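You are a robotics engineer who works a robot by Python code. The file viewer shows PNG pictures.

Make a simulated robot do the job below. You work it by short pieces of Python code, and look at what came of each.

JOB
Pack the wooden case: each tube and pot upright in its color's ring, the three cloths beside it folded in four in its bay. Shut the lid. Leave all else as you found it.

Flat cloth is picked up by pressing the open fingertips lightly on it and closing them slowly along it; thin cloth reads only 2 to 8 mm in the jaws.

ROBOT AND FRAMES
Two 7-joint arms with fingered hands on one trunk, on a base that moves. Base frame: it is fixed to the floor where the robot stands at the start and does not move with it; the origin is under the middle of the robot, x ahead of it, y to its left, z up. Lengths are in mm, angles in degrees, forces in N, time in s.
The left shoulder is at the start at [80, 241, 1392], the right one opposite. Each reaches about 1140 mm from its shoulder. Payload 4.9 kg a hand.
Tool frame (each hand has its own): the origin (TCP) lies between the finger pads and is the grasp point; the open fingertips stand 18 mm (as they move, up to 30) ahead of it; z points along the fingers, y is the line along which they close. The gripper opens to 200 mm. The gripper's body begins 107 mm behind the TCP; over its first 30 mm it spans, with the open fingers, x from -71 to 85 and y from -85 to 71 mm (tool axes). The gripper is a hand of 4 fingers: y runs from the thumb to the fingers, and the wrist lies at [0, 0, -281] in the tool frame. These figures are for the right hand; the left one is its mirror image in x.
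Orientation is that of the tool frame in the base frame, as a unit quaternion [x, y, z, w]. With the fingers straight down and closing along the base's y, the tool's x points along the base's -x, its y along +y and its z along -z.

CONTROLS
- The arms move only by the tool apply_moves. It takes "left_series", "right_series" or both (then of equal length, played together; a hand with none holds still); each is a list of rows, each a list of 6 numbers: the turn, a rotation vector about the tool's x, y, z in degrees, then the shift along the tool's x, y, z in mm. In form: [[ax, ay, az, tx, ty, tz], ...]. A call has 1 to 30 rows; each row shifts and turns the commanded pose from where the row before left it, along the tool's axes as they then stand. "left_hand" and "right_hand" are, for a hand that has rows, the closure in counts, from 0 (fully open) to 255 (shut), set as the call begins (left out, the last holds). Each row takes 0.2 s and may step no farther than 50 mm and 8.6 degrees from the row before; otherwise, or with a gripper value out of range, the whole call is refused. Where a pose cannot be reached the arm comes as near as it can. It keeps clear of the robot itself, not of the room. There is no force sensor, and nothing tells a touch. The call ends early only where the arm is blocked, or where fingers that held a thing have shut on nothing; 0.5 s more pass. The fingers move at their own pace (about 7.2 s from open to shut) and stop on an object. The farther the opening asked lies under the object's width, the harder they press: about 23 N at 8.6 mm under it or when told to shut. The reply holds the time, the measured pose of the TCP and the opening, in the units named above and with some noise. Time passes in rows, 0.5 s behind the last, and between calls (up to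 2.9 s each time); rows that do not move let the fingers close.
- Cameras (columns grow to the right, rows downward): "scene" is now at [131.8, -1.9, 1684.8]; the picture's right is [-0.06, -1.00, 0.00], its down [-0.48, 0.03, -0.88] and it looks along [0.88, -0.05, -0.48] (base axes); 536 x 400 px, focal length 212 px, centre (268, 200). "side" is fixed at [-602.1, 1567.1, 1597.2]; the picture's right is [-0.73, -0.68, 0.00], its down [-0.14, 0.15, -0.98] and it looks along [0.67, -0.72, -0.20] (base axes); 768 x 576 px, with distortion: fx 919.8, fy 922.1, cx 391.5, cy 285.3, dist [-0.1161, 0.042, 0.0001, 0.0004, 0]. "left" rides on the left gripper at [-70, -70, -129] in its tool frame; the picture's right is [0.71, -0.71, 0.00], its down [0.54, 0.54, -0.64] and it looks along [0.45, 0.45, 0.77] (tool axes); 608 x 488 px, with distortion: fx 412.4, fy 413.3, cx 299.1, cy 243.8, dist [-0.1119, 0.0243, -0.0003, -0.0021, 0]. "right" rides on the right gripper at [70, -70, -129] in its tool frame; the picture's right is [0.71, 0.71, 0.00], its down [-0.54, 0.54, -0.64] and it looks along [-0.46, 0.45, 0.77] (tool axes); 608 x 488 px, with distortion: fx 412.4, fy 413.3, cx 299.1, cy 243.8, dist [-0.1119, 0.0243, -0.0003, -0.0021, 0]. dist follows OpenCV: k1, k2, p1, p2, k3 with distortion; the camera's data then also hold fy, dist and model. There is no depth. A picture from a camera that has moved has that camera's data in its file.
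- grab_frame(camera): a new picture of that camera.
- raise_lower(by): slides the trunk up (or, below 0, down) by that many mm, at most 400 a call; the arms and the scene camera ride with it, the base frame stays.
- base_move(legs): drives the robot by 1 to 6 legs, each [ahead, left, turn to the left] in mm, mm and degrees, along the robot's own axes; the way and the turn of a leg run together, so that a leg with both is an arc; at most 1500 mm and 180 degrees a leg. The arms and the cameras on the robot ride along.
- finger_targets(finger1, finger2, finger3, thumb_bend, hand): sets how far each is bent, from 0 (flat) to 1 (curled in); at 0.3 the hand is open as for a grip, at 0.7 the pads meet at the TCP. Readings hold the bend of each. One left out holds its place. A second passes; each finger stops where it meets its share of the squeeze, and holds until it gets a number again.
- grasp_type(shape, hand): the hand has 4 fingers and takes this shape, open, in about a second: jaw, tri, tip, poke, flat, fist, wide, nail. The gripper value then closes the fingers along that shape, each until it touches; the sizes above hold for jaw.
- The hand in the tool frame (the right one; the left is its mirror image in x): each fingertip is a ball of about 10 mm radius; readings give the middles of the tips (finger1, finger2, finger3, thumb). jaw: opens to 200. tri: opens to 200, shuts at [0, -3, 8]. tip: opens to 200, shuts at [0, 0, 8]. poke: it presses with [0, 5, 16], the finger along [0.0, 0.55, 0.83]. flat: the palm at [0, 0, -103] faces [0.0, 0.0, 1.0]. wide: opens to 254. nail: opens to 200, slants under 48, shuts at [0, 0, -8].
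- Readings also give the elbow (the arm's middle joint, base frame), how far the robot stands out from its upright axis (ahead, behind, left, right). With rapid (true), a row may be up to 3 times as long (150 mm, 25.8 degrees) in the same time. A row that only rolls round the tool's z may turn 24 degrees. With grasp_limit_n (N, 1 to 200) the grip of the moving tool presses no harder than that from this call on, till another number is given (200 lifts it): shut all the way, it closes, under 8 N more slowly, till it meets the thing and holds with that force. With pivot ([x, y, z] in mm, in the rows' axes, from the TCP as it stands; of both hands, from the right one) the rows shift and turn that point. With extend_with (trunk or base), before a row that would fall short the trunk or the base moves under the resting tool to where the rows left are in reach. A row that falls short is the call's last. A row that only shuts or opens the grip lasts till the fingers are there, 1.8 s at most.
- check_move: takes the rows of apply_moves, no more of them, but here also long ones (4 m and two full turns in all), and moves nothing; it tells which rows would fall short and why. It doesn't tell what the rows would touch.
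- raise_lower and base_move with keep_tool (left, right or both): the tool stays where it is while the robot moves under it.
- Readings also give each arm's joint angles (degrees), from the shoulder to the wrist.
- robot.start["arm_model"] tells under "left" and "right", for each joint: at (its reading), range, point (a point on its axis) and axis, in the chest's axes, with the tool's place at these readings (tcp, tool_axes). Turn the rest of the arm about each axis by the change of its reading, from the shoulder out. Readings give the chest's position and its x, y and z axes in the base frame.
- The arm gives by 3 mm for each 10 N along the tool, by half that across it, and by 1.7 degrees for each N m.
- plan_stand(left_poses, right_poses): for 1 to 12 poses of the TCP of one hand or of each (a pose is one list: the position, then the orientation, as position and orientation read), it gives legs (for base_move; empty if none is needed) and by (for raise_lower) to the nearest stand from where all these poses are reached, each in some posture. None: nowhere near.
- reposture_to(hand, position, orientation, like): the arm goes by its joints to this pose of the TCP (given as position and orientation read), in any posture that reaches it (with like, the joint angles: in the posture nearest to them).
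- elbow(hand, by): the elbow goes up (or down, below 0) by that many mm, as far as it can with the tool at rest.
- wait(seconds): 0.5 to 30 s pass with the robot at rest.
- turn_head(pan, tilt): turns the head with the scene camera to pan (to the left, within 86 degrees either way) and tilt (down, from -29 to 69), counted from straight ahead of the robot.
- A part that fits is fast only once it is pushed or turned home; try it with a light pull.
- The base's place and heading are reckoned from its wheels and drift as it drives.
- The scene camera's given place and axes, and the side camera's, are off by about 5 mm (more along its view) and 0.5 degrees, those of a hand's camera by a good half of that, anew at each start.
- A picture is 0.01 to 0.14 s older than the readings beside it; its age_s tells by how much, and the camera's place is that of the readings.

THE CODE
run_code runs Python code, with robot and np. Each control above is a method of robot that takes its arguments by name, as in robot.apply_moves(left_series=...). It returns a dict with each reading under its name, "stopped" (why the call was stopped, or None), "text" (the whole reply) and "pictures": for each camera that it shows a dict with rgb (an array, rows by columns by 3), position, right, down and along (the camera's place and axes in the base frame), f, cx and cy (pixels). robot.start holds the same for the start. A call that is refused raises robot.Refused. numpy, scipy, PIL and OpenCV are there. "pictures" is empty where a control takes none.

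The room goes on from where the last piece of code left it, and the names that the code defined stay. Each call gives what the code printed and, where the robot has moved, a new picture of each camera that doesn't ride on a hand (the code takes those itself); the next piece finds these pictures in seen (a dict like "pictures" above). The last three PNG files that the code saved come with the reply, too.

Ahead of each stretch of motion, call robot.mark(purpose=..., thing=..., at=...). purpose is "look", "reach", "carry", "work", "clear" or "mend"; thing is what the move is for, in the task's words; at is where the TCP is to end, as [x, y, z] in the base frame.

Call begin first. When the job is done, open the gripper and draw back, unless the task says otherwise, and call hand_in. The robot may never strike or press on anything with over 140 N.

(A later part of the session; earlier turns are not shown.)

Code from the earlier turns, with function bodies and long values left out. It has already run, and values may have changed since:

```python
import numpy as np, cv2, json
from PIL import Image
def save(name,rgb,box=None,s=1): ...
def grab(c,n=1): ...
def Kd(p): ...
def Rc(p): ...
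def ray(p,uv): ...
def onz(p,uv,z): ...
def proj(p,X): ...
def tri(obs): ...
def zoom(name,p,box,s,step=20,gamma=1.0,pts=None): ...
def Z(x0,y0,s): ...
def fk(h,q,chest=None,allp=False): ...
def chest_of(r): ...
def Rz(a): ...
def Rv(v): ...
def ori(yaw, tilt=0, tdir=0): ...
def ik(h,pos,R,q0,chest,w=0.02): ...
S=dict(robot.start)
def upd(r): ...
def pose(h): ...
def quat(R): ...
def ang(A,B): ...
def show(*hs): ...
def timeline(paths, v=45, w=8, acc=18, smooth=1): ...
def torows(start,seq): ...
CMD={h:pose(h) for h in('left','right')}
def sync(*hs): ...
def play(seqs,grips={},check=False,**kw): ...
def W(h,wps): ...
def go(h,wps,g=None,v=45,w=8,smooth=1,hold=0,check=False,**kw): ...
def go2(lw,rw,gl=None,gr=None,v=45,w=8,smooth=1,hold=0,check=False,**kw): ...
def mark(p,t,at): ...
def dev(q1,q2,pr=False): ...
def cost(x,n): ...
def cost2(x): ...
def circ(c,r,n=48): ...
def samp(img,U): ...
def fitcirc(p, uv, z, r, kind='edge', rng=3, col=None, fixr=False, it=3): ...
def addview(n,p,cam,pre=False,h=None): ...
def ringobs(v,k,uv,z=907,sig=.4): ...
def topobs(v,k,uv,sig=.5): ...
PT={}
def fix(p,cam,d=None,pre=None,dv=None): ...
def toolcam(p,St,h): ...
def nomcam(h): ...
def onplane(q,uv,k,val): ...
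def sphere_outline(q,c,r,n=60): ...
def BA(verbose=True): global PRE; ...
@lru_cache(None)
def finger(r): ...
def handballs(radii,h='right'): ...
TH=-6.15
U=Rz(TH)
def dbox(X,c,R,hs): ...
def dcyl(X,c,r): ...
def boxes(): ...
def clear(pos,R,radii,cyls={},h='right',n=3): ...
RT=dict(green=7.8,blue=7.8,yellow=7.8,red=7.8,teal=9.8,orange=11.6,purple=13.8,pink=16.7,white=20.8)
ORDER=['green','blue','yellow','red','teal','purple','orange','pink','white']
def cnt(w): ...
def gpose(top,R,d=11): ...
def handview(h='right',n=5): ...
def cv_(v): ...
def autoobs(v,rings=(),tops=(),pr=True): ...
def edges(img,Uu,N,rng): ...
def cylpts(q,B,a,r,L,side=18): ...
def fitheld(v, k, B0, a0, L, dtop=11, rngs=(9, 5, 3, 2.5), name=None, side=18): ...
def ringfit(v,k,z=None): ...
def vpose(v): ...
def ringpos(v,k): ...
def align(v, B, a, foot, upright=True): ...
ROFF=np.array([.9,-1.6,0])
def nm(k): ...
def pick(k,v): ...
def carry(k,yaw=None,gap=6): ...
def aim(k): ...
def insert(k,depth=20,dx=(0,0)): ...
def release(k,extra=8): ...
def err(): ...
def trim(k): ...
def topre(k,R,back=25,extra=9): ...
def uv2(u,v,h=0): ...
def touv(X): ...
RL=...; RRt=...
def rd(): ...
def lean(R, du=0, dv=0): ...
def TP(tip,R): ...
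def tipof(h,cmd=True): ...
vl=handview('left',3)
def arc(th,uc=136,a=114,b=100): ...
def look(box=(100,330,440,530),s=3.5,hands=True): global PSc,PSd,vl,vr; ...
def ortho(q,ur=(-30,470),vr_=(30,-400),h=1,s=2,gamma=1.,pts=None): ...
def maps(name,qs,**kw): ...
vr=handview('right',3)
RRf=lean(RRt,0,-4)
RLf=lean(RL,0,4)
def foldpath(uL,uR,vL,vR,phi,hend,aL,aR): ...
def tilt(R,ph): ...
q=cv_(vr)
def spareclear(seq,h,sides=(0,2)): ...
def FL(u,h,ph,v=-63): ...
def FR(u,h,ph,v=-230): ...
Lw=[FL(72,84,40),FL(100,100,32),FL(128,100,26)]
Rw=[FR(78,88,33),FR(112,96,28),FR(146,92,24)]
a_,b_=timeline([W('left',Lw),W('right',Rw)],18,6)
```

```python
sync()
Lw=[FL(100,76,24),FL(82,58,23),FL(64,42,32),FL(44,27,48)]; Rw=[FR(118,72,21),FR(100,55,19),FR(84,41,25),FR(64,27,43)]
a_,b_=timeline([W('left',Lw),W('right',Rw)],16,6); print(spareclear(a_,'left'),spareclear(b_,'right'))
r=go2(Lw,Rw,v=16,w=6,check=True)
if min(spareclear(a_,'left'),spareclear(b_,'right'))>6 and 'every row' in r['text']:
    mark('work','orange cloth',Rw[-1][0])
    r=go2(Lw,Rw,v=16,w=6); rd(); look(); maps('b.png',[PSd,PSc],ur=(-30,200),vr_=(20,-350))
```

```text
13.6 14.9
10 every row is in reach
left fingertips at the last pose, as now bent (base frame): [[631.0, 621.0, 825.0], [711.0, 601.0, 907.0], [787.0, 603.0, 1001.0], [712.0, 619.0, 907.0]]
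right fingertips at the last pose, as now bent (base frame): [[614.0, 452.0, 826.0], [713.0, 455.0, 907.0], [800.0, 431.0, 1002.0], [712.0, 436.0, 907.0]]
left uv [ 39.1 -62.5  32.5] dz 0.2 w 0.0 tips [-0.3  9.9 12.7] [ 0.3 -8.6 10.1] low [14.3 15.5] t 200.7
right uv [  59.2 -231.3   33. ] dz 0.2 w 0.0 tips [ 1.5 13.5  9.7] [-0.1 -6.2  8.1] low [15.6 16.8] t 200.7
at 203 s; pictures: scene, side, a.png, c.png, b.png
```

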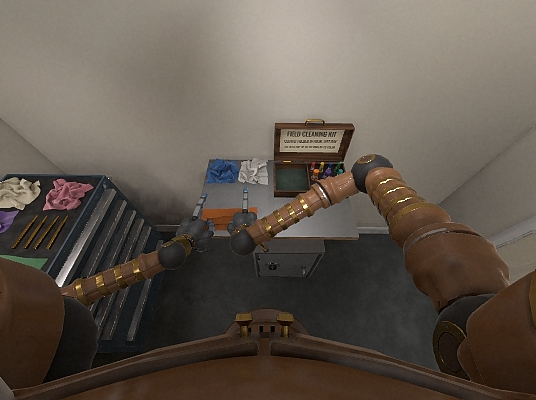

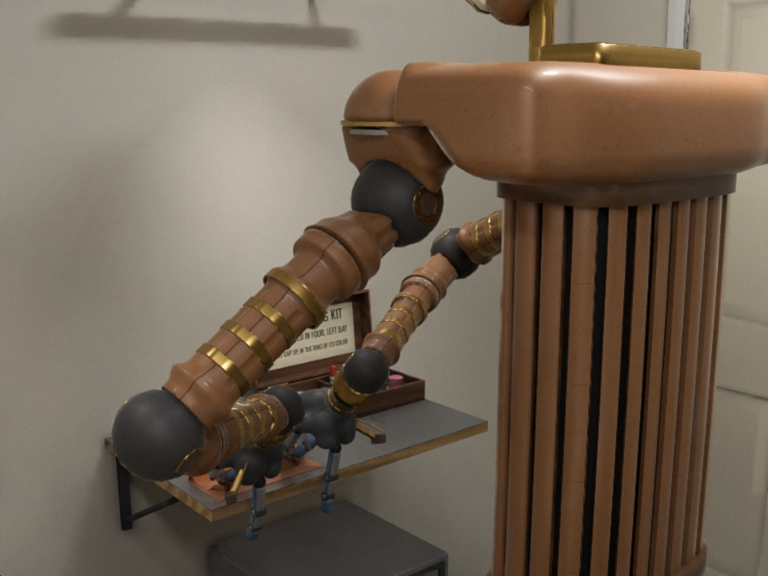

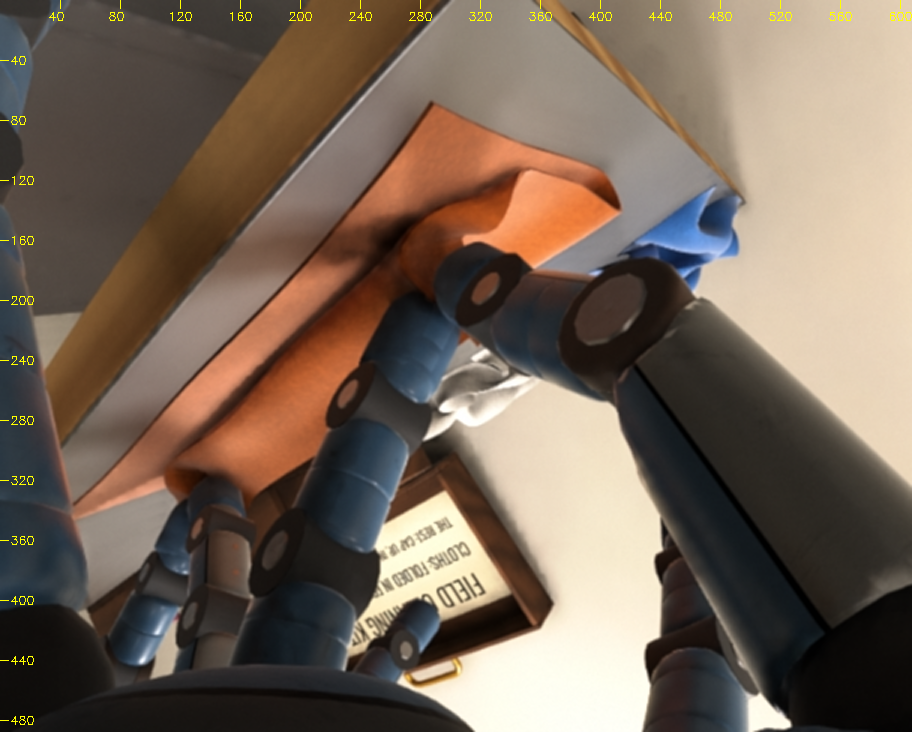

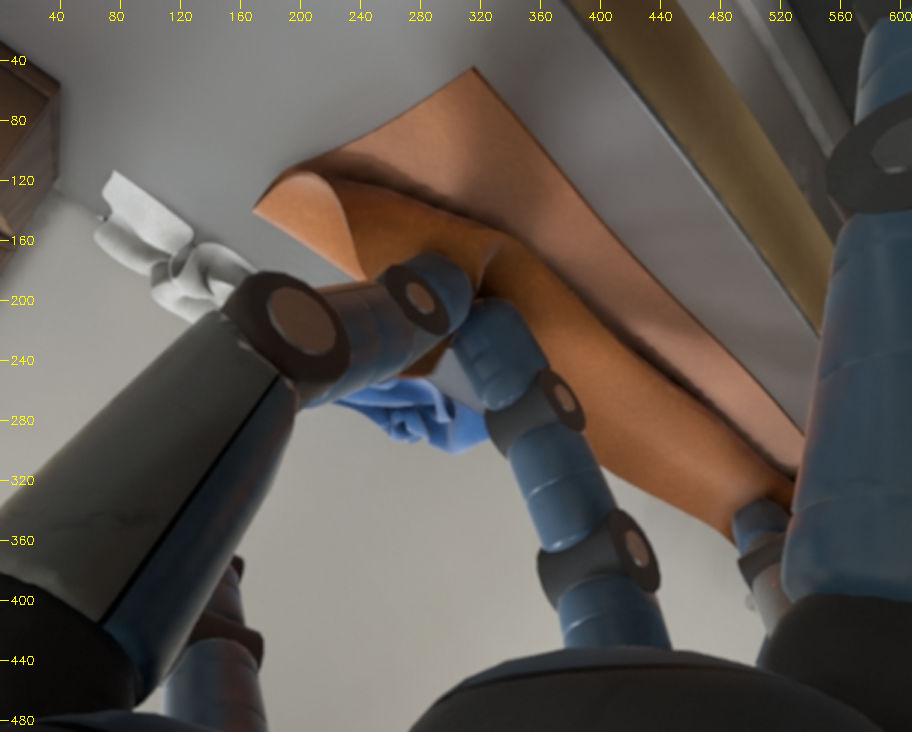

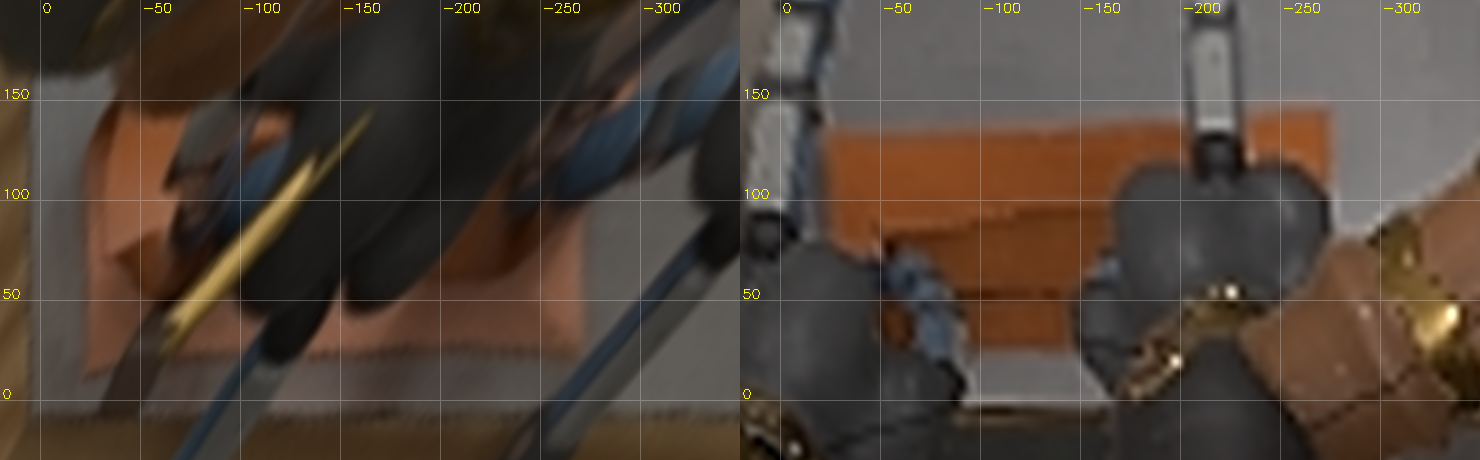

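```python
for ph in(62,58,54):
    Lw=[FL(29,23,ph,-61)]; Rw=[FR(46,23,ph,-233)]
    a_,b_=timeline([W('left',Lw),W('right',Rw)],10,5); print(ph,spareclear(a_,'left'),spareclear(b_,'right'))
    r=go2(Lw,Rw,v=10,w=5,check=True)
    if 'every row' in r['text']: break
mark('work','orange cloth',Rw[-1][0])
r=go2(Lw,Rw,v=10,w=5); rd(); look(); maps('b.png',[PSd,PSc],ur=(-30,200),vr_=(20,-350))
```

```text
62 31.2 25.6
5 left hand would fall short: row 4 (row 4: joint 3 at its end (1 is at the shoulder); short by 4.0 mm and 3.0 degrees; another posture of the arm reaches the last pose; with extend_with the robot looks for a place from which the rows are in reach)
left fingertips at the last pose, as now bent (base frame): [[639.0, 622.0, 804.0], [696.0, 604.0, 903.0], [748.0, 609.0, 1013.0], [698.0, 623.0, 904.0]]
right fingertips at the last pose, as now bent (base frame): [[627.0, 447.0, 795.0], [695.0, 453.0, 903.0], [747.0, 434.0, 1022.0], [694.0, 434.0, 904.0]]
58 31.9 26.3
4 every row is in reach
left fingertips at the last pose, as now bent (base frame): [[633.0, 622.0, 808.0], [696.0, 604.0, 903.0], [756.0, 608.0, 1009.0], [698.0, 623.0, 904.0]]
right fingertips at the last pose, as now bent (base frame): [[620.0, 448.0, 800.0], [695.0, 453.0, 903.0], [755.0, 433.0, 1018.0], [694.0, 434.0, 904.0]]
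left uv [ 27.7 -61.4  28. ] dz 0.8 w 0.0 tips [-0.3  9.9 12.7] [ 0.3 -8.6 10.1] low [10.8 12.1] t 207.4
right uv [  40.4 -233.6   26.8] dz -0.4 w 0.0 tips [ 1.5 13.5  9.7] [-0.1 -6.2  8.1] low [10.9 12.4] t 207.4
at 207 s; pictures: scene, side, a.png, c.png, b.png
```

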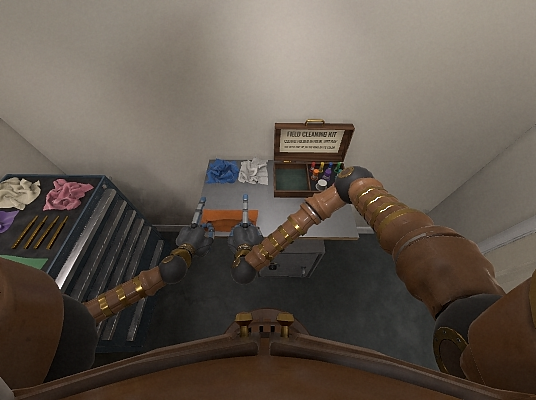

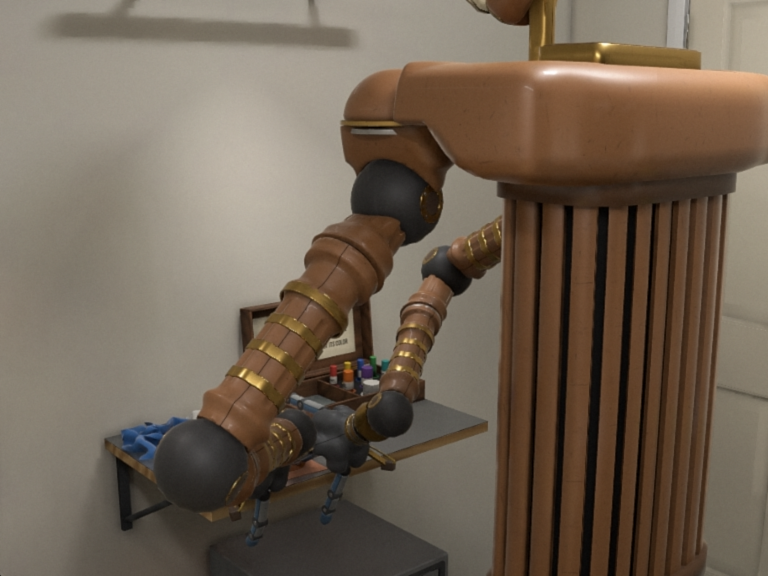

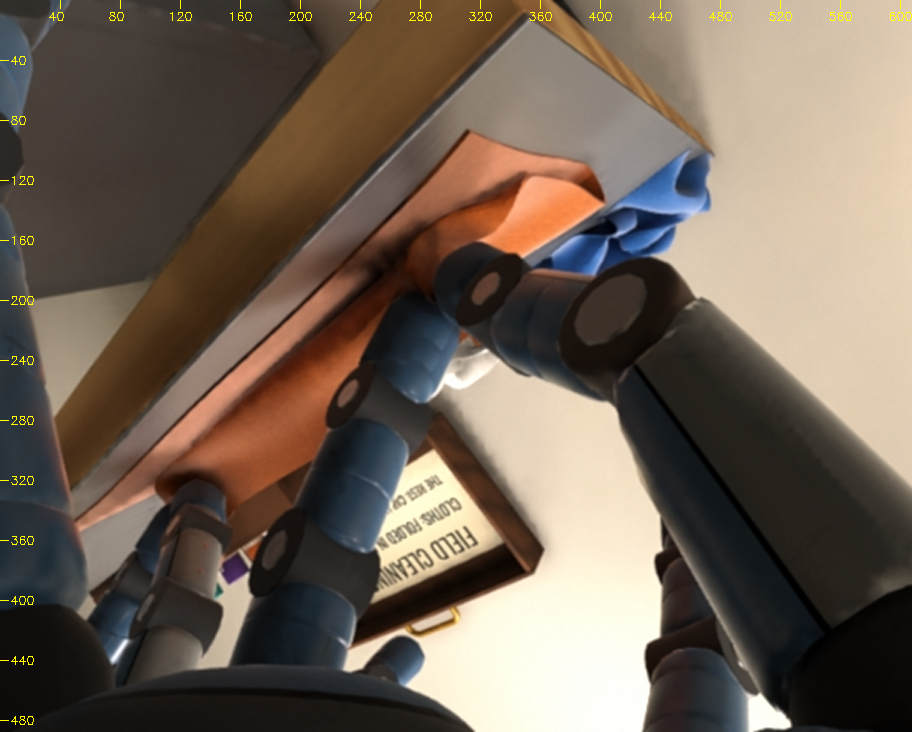

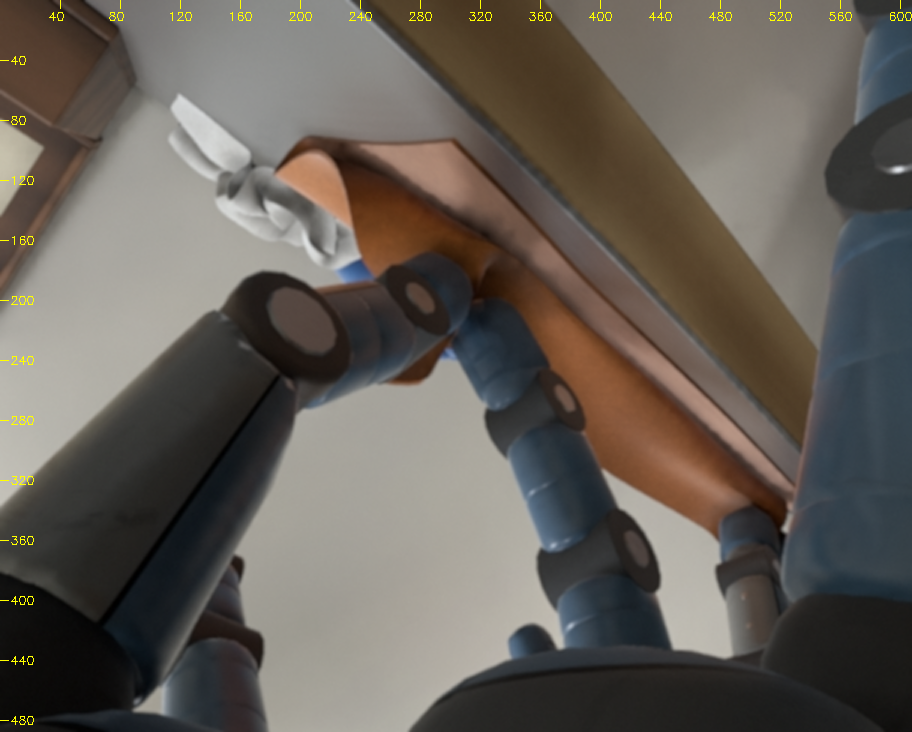

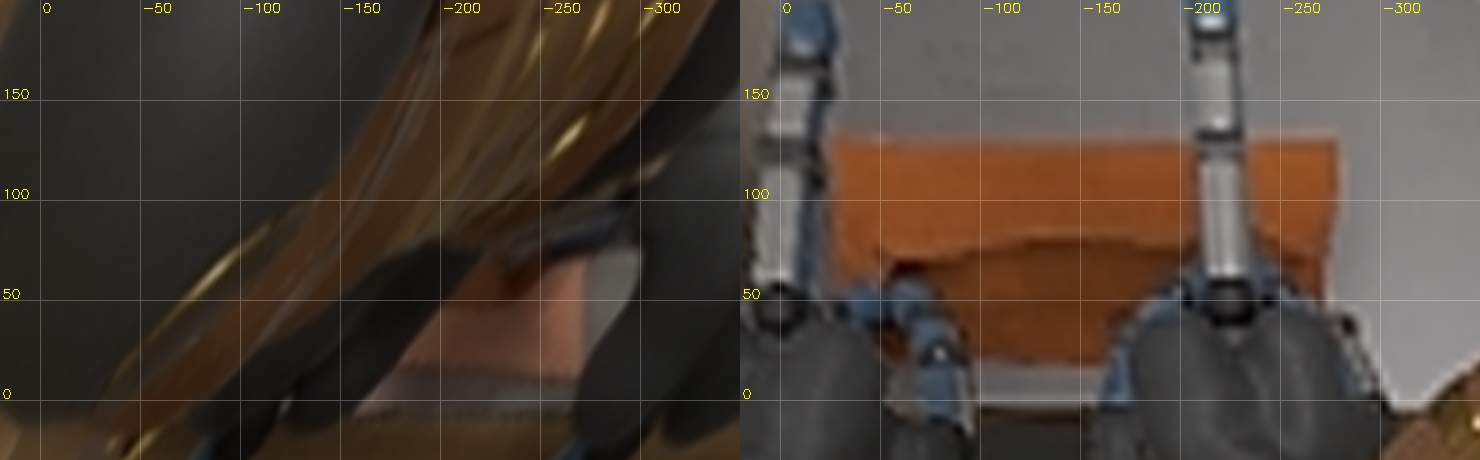

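```python
mark('clear','orange cloth',uv2(40,-233,120))
play({'left':[CMD['left']]*2,'right':[CMD['right']]*2},{'left':cnt(34),'right':cnt(34)}); rd()
look(); zoom('b.png',cv_(vl),(0,0,608,488),1.5,40,1.3)
Lw=[FL(14,45,52,-55),FL(10,110,30,-10),TP(uv2(40,70,150),RL)]; Rw=[FR(30,45,52,-233),FR(28,105,28,-215),TP(uv2(60,-155,110),RRt)]
a_,b_=timeline([W('left',Lw),W('right',Rw)],[14,25,35],8); print(spareclear(a_,'left'),spareclear(b_,'right'))
r=go2(Lw,Rw,v=[14,25,35],w=8,check=True)
```

```text
left uv [ 27.3 -60.2  28.6] dz 1.4 w 34.6 tips [ 0.3 26.6  8.4] [  0.  -27.1   7.7] low [15.  13.2] t 209.2
right uv [  40.8 -234.4   26.4] dz -0.8 w 34.3 tips [ 0.4 27.4  8. ] [  0.1 -28.    7.5] low [12.9 11.3] t 209.2
70.2 51.5
10 every row is in reach
left fingertips at the last pose, as now bent (base frame): [[587.0, 758.0, 1061.0], [728.0, 715.0, 1033.0], [877.0, 726.0, 1047.0], [734.0, 769.0, 1033.0]]
right fingertips at the last pose, as now bent (base frame): [[573.0, 532.0, 1010.0], [719.0, 543.0, 991.0], [861.0, 501.0, 1013.0], [713.0, 490.0, 992.0]]
at 209 s; pictures: scene, side, a.png, c.png, b.png
```

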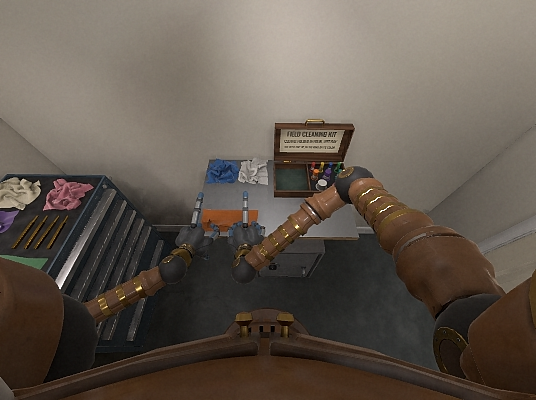

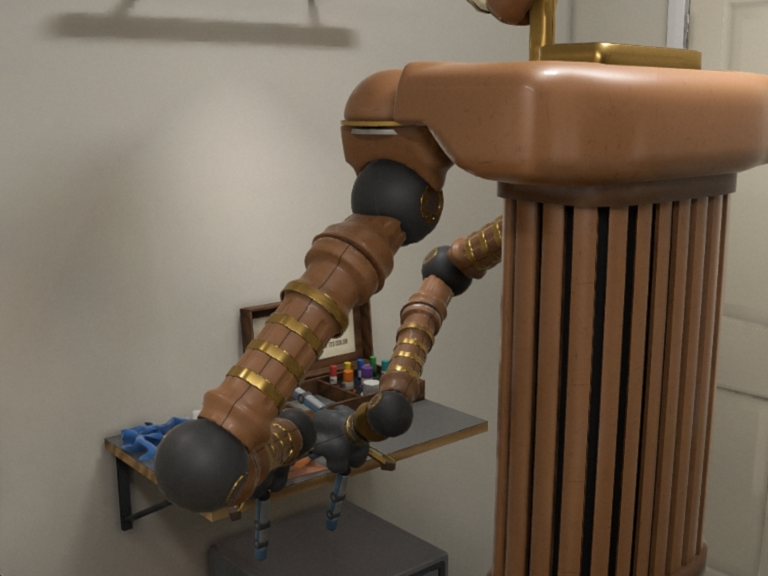

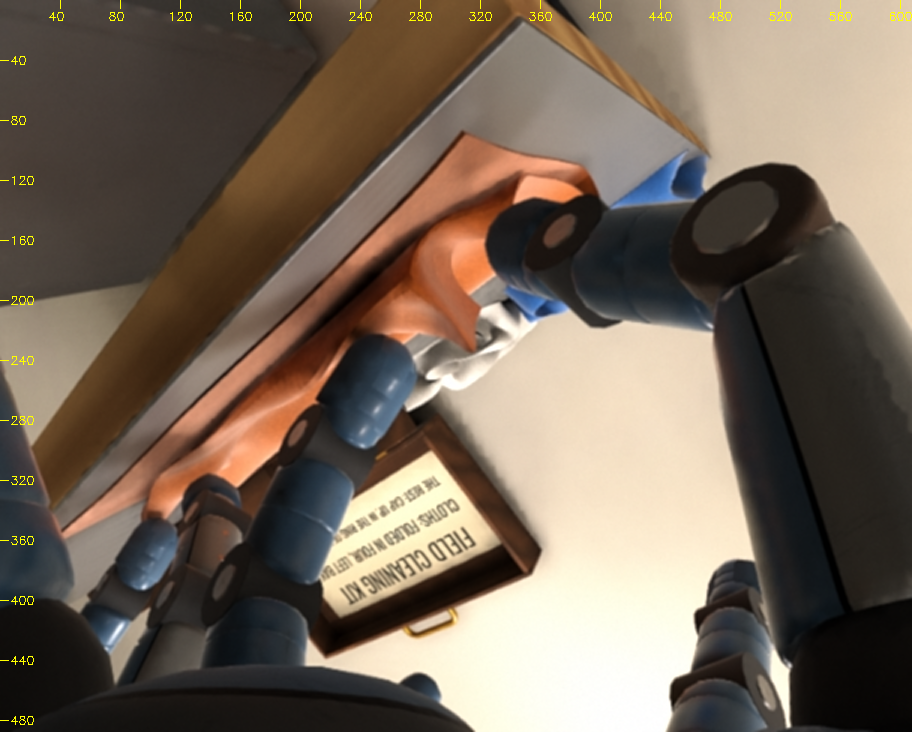

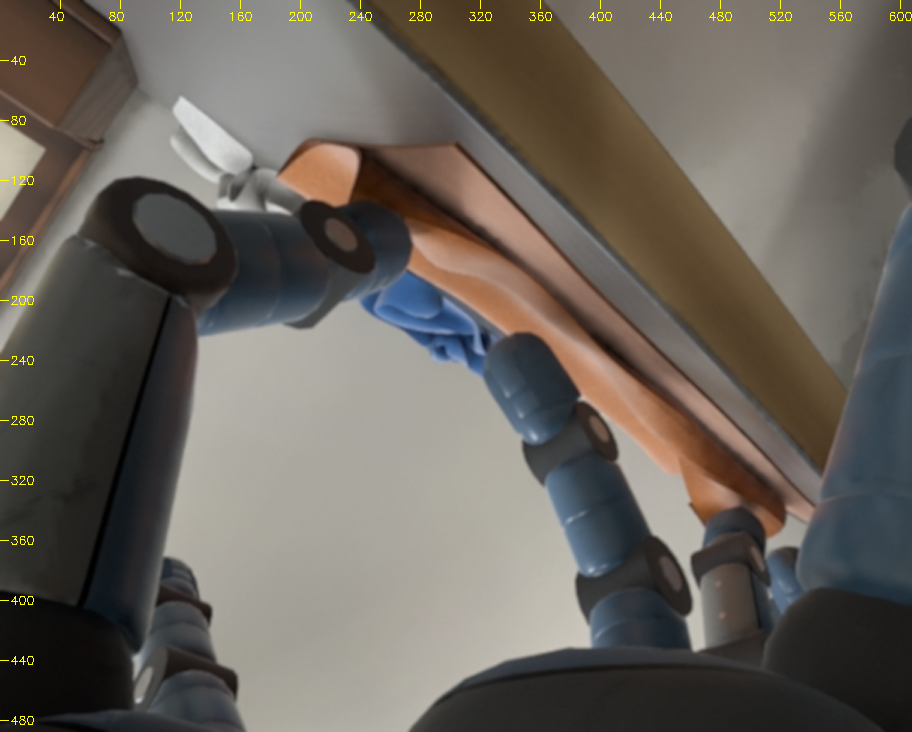

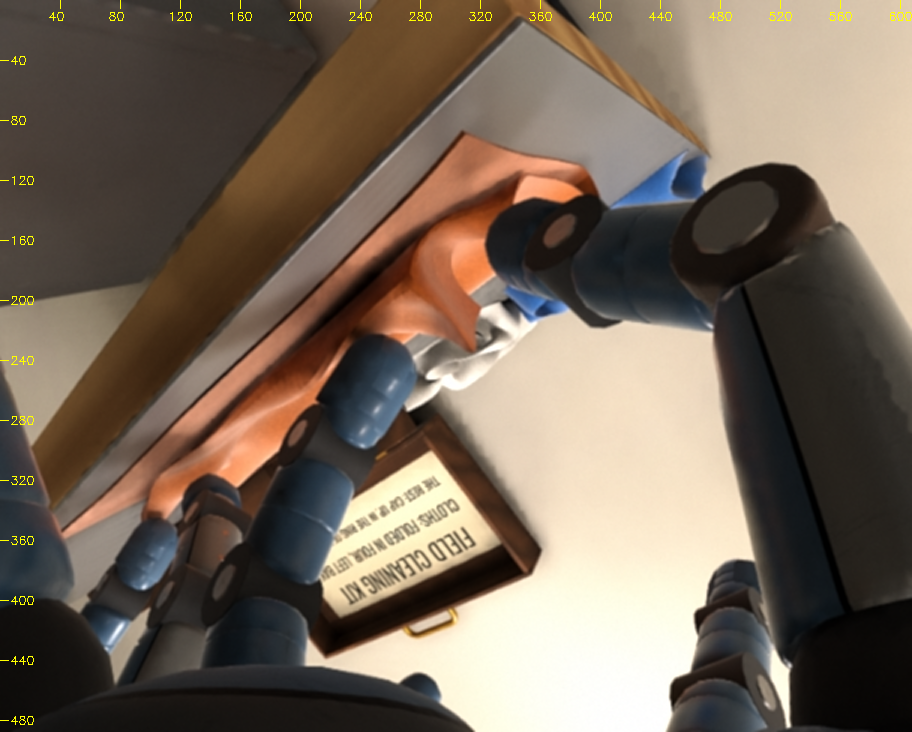

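```python
r=go2(Lw,Rw,v=[14,25,35],w=8); rd(); look(box=(140,400,380,530),s=5)
Image.open('b.png').save('d.png')
maps('b.png',[cv_(vl),cv_(vr),PSc],ur=(-30,200),vr_=(10,-310),s=1.6)
zoom('a.png',cv_(vl),(0,0,608,488),1.5,40,1.3); Image.open('d.png').save('c.png')
```

```text
left uv [ 52.3  69.7 159.3] dz 1.3 w 34.6 tips [ 0.3 26.6  8.4] [  0.  -27.1   7.7] low [140.9 141.6] t 211.7
right uv [  61.2 -156.2  117.6] dz -0.4 w 34.3 tips [ 0.4 27.4  8. ] [  0.1 -28.    7.5] low [ 99.5 100.2] t 211.7
at 212 s; pictures: scene, side, b.png, a.png, c.png
```

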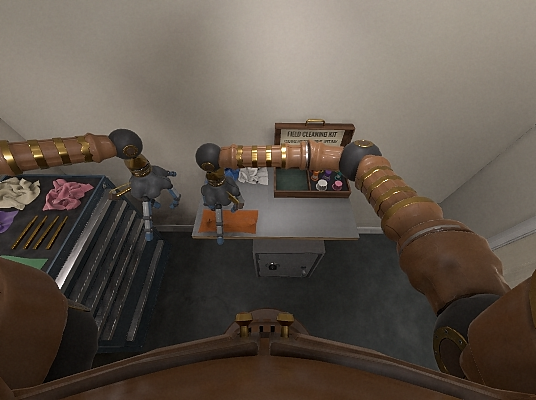

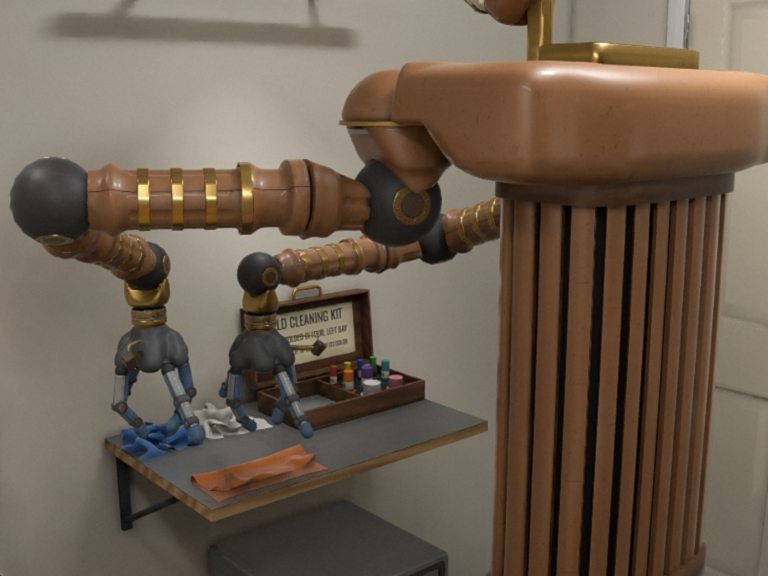

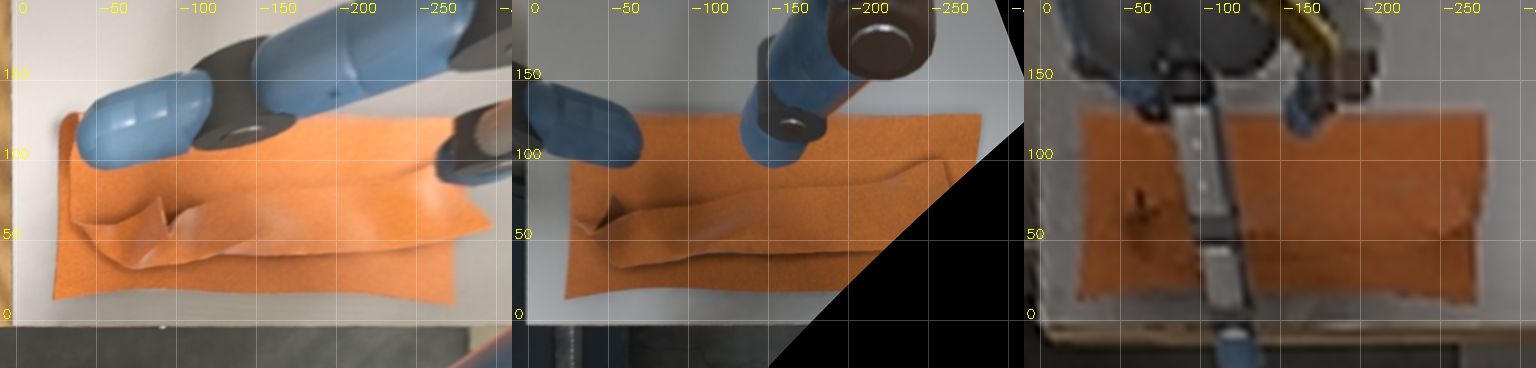

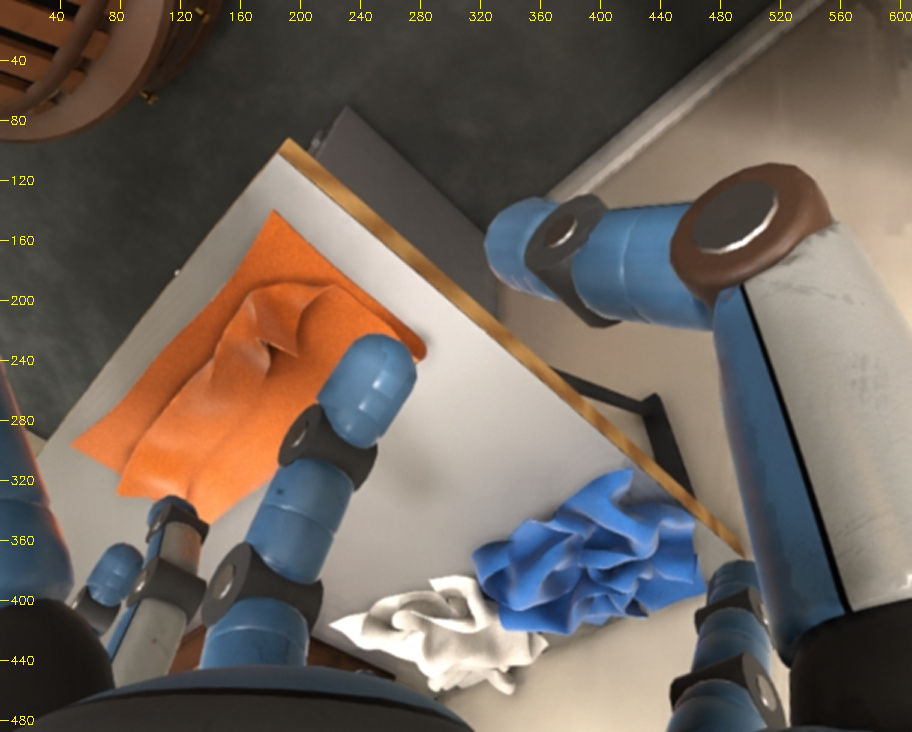

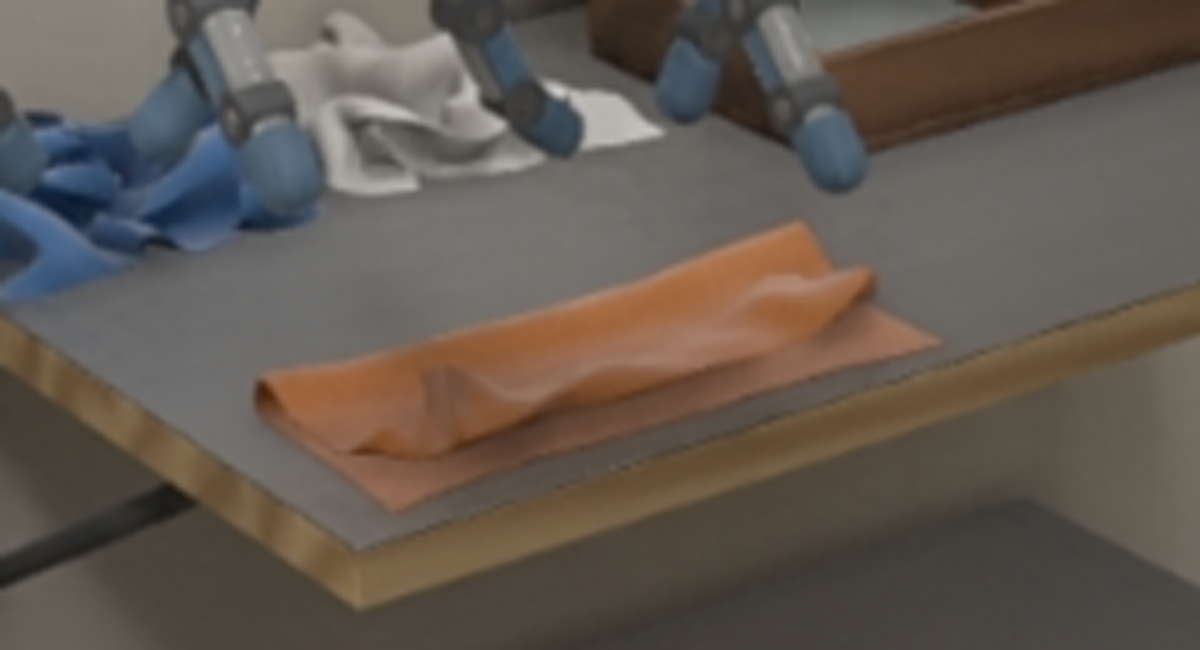

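```python
def tipballs(h,w,spare=(146,-12)):
    B=handballs([30,w/2+10,30,w/2+10],h); keep=np.ones(len(B),bool); keep[0:27]=False; keep[54:81]=False; B=B[keep]
    ex=[[s*(57+(spare[0]-57)*t),0,-112+(112+spare[1])*t,11.5] for s in(-1,1) for t in np.linspace(0,1,14)]
    return np.vstack([B,ex])
def handgap(a_,b_,w=30,spare=(146,-12)):
    BL,BR=tipballs('left',w,spare),tipballs('right',w,spare); m=[]
    for (p,R),(p2,R2) in zip(a_,b_):
        X=p+BL[:,:3]@R.T; Y=p2+BR[:,:3]@R2.T; m.append((np.linalg.norm(X[:,None]-Y[None],axis=2)-BL[:,3:4]-BR[:,3][None]).min())
    return round(min(m),1)
INN={j:(np.r_[(PT['r_'+j]+ROFF)[:2],PT['t_'+j][2]+9],RT[j]) for j in ORDER}
def envgap(seq,h,w=30,spare=(146,-12),n=2,table=True):
    B=tipballs(h,w,spare); d={}; bx=boxes()
    if table: bx['shelf']=(uv2(226,-358,-13),U,np.array([230,358,12]))
    for p,R in seq:
        X=p+B[:,:3]@R.T
        for k,b in bx.items(): d[k]=min(d.get(k,1e9),(dbox(X,*b)-B[:,3]).min())
        for k,c in INN.items(): d[k]=min(d.get(k,1e9),(dcyl(X,*c)-B[:,3]).min())
    return [(k,round(float(v),1)) for k,v in sorted(d.items(),key=lambda x:x[1])[:n]]
def pre2(Lw,Rw,v=30,w=8,wd=30,spare=(146,-12)):
    a_,b_=timeline([W('left',Lw),W('right',Rw)],v,w); g=handgap(a_,b_,wd,spare); print('hands',g,'L',envgap(a_,'left',wd,spare),'R',envgap(b_,'right',wd,spare))
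    t=go2(Lw,Rw,v=v,w=w,check=True)['text'] if False else robot.check_move(left_series=torows(CMD['left'],a_)[:30],right_series=torows(CMD['right'],b_)[:30])['text']
    print(len(a_),[l for l in t.split('\n') if 'fingertips' not in l]); return g>8 and 'every row' in t
RLs=ori(TH-282); RRs=ori(TH+78)
Lw=[TP(uv2(85,80,125),ori(TH-235)),TP(uv2(110,50,90),RLs),TP(uv2(116,-45,48),RLs)]; Rw=[TP(uv2(90,-225,100),ori(TH+30)),TP(uv2(110,-245,75),ori(TH+62)),TP(uv2(116,-245,48),RRs)]
if pre2(Lw,Rw):
    mark('mend','orange cloth',uv2(116,-245,20))
    go2(Lw,Rw,v=30,hold=1); rd(); look(); maps('b.png',[cv_(vl),cv_(vr)],ur=(-30,200),vr_=(10,-310),s=2.3,h=6)
```

```text
hands 18.6 L [('shelf', 39.0), ('front', 192.5)] R [('shelf', 39.0), ('left', 97.0)]
18 ['every row is in reach']
left uv [122.3 -44.7  52.2] dz -3.8 w 34.6 tips [ 0.3 26.6  8.4] [  0.  -27.1   7.7] low [35.2 33.1] t 215.9
right uv [ 117.1 -246.2   55.2] dz -0.8 w 34.3 tips [ 0.4 27.4  8. ] [  0.1 -28.    7.5] low [37.2 37.7] t 215.9
at 216 s; pictures: scene, side, a.png, c.png, b.png
```

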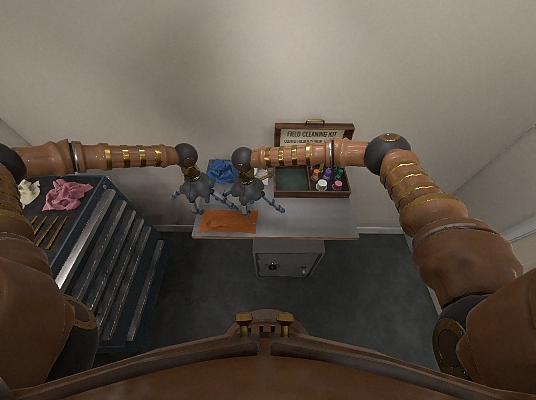

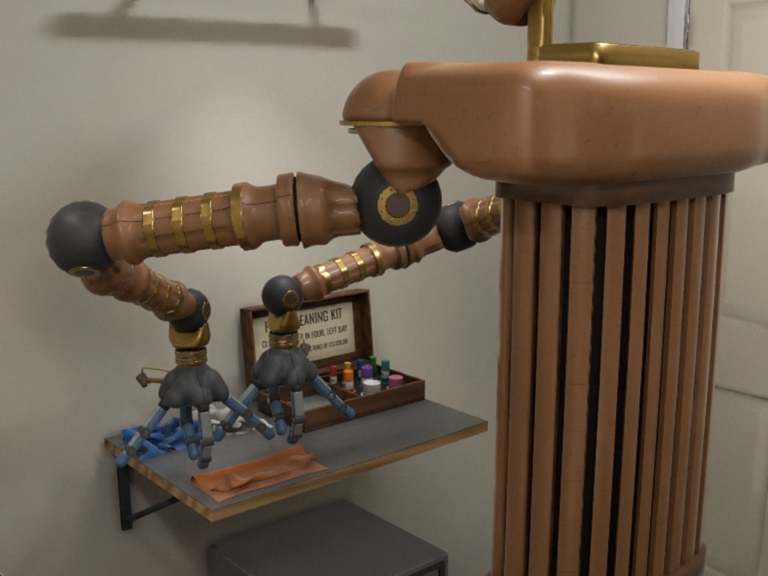

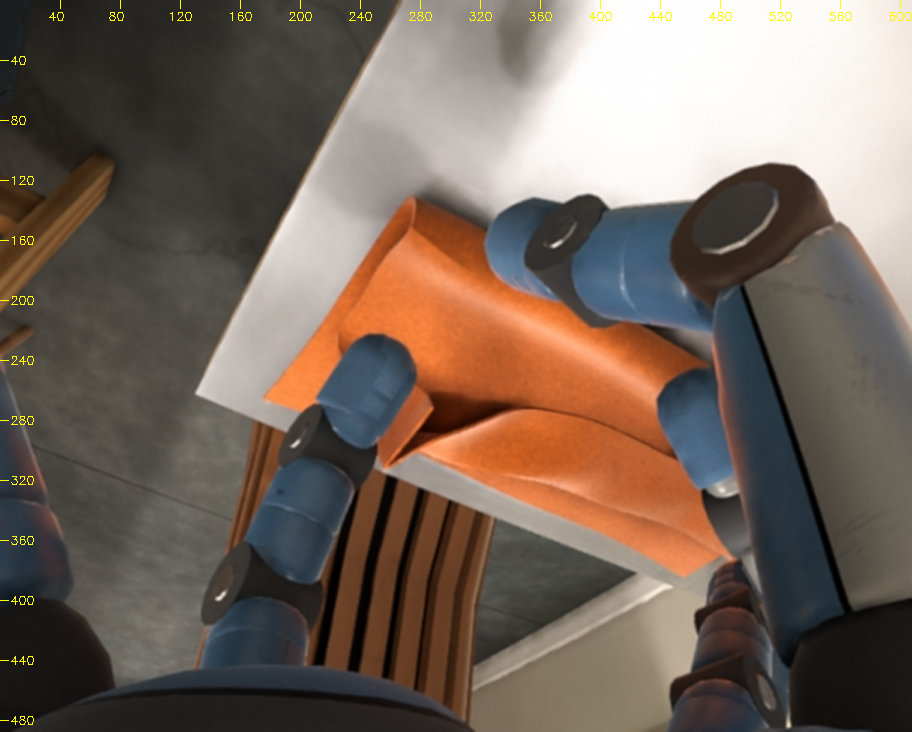

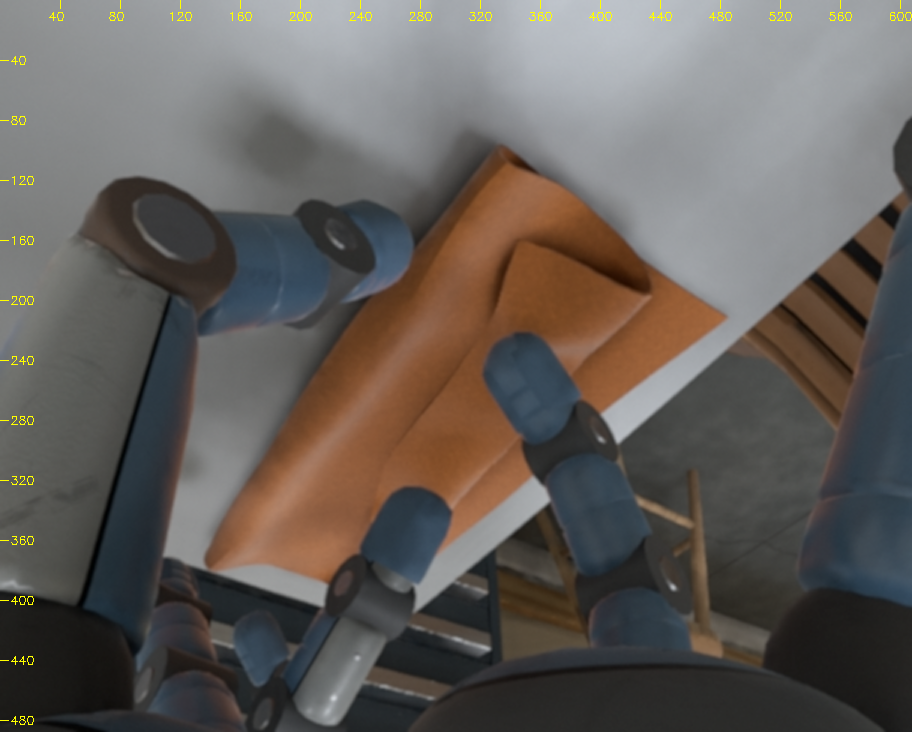

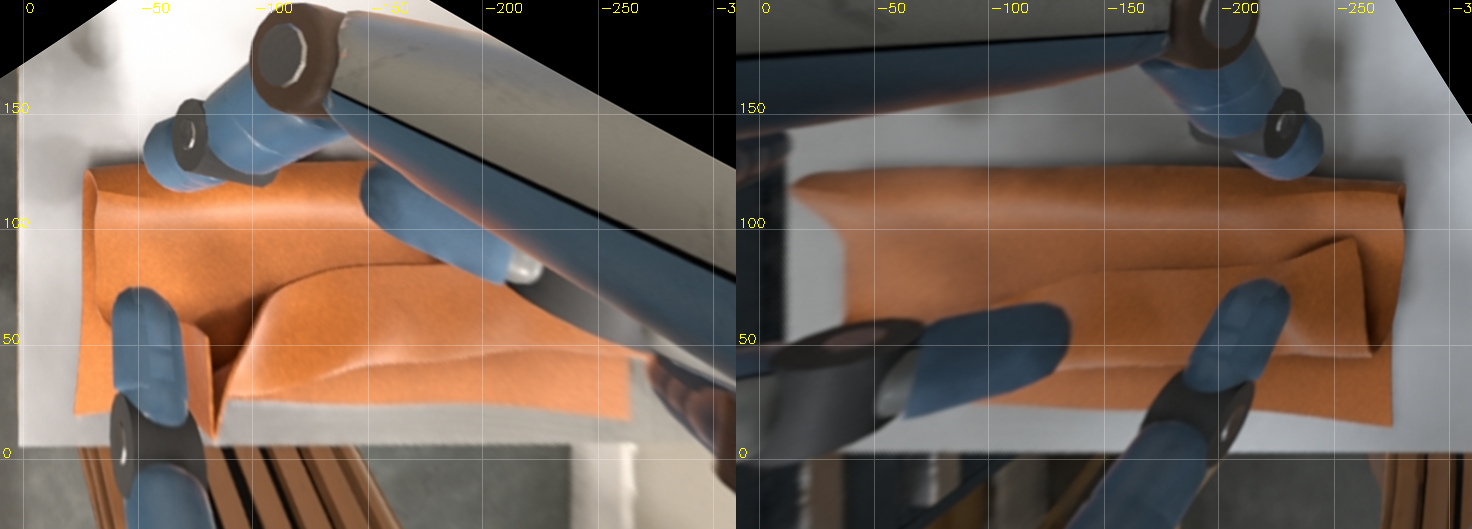

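```python
sync(); show()
RL1=lean(RLs,3,0); RR1=lean(RRs,3,0)
Lw=[TP(uv2(114,-43,22),RL1),TP(uv2(114,-43,9.5),RL1)]; Rw=[TP(uv2(118,-232,22),RR1),TP(uv2(118,-232,9.5),RR1)]
if pre2(Lw,Rw,v=[12,5],wd=34):
    mark('mend','orange cloth',Rw[-1][0]); go2(Lw,Rw,v=[12,5]); rd()
    look(); 
```

```text
left [788.6 620.9 934.2] z [-0.051, 0.01, -0.999] yaw 71.8 w 34.6 q [51.0, 85.4, -118.0, 104.2, 79.9, -65.9, -136.1] t 215.9
right [761.9 421.1 937.2] z [-0.003, -0.007, -1.0] yaw 71.7 w 34.3 q [14.6, 74.8, -105.2, 92.2, 73.5, -76.2, -85.8] t 215.9
hands 12.8 L [('shelf', -0.9), ('front', 189.5)] R [('shelf', -0.9), ('front', 87.4)]
6 ['every row is in reach']
left uv [115.3 -43.6  18.2] dz 0.7 w 34.6 tips [ 0.3 26.6  8.4] [  0.2 -25.6   8. ] low [ 1.1 -1. ] t 217.5
right uv [ 119.1 -232.6   18.7] dz 1.2 w 34.3 tips [ 0.4 27.4  8. ] [  0.1 -28.    7.5] low [ 1.9 -0. ] t 217.5
at 217 s; pictures: scene, side, b.png, a.png, c.png
```

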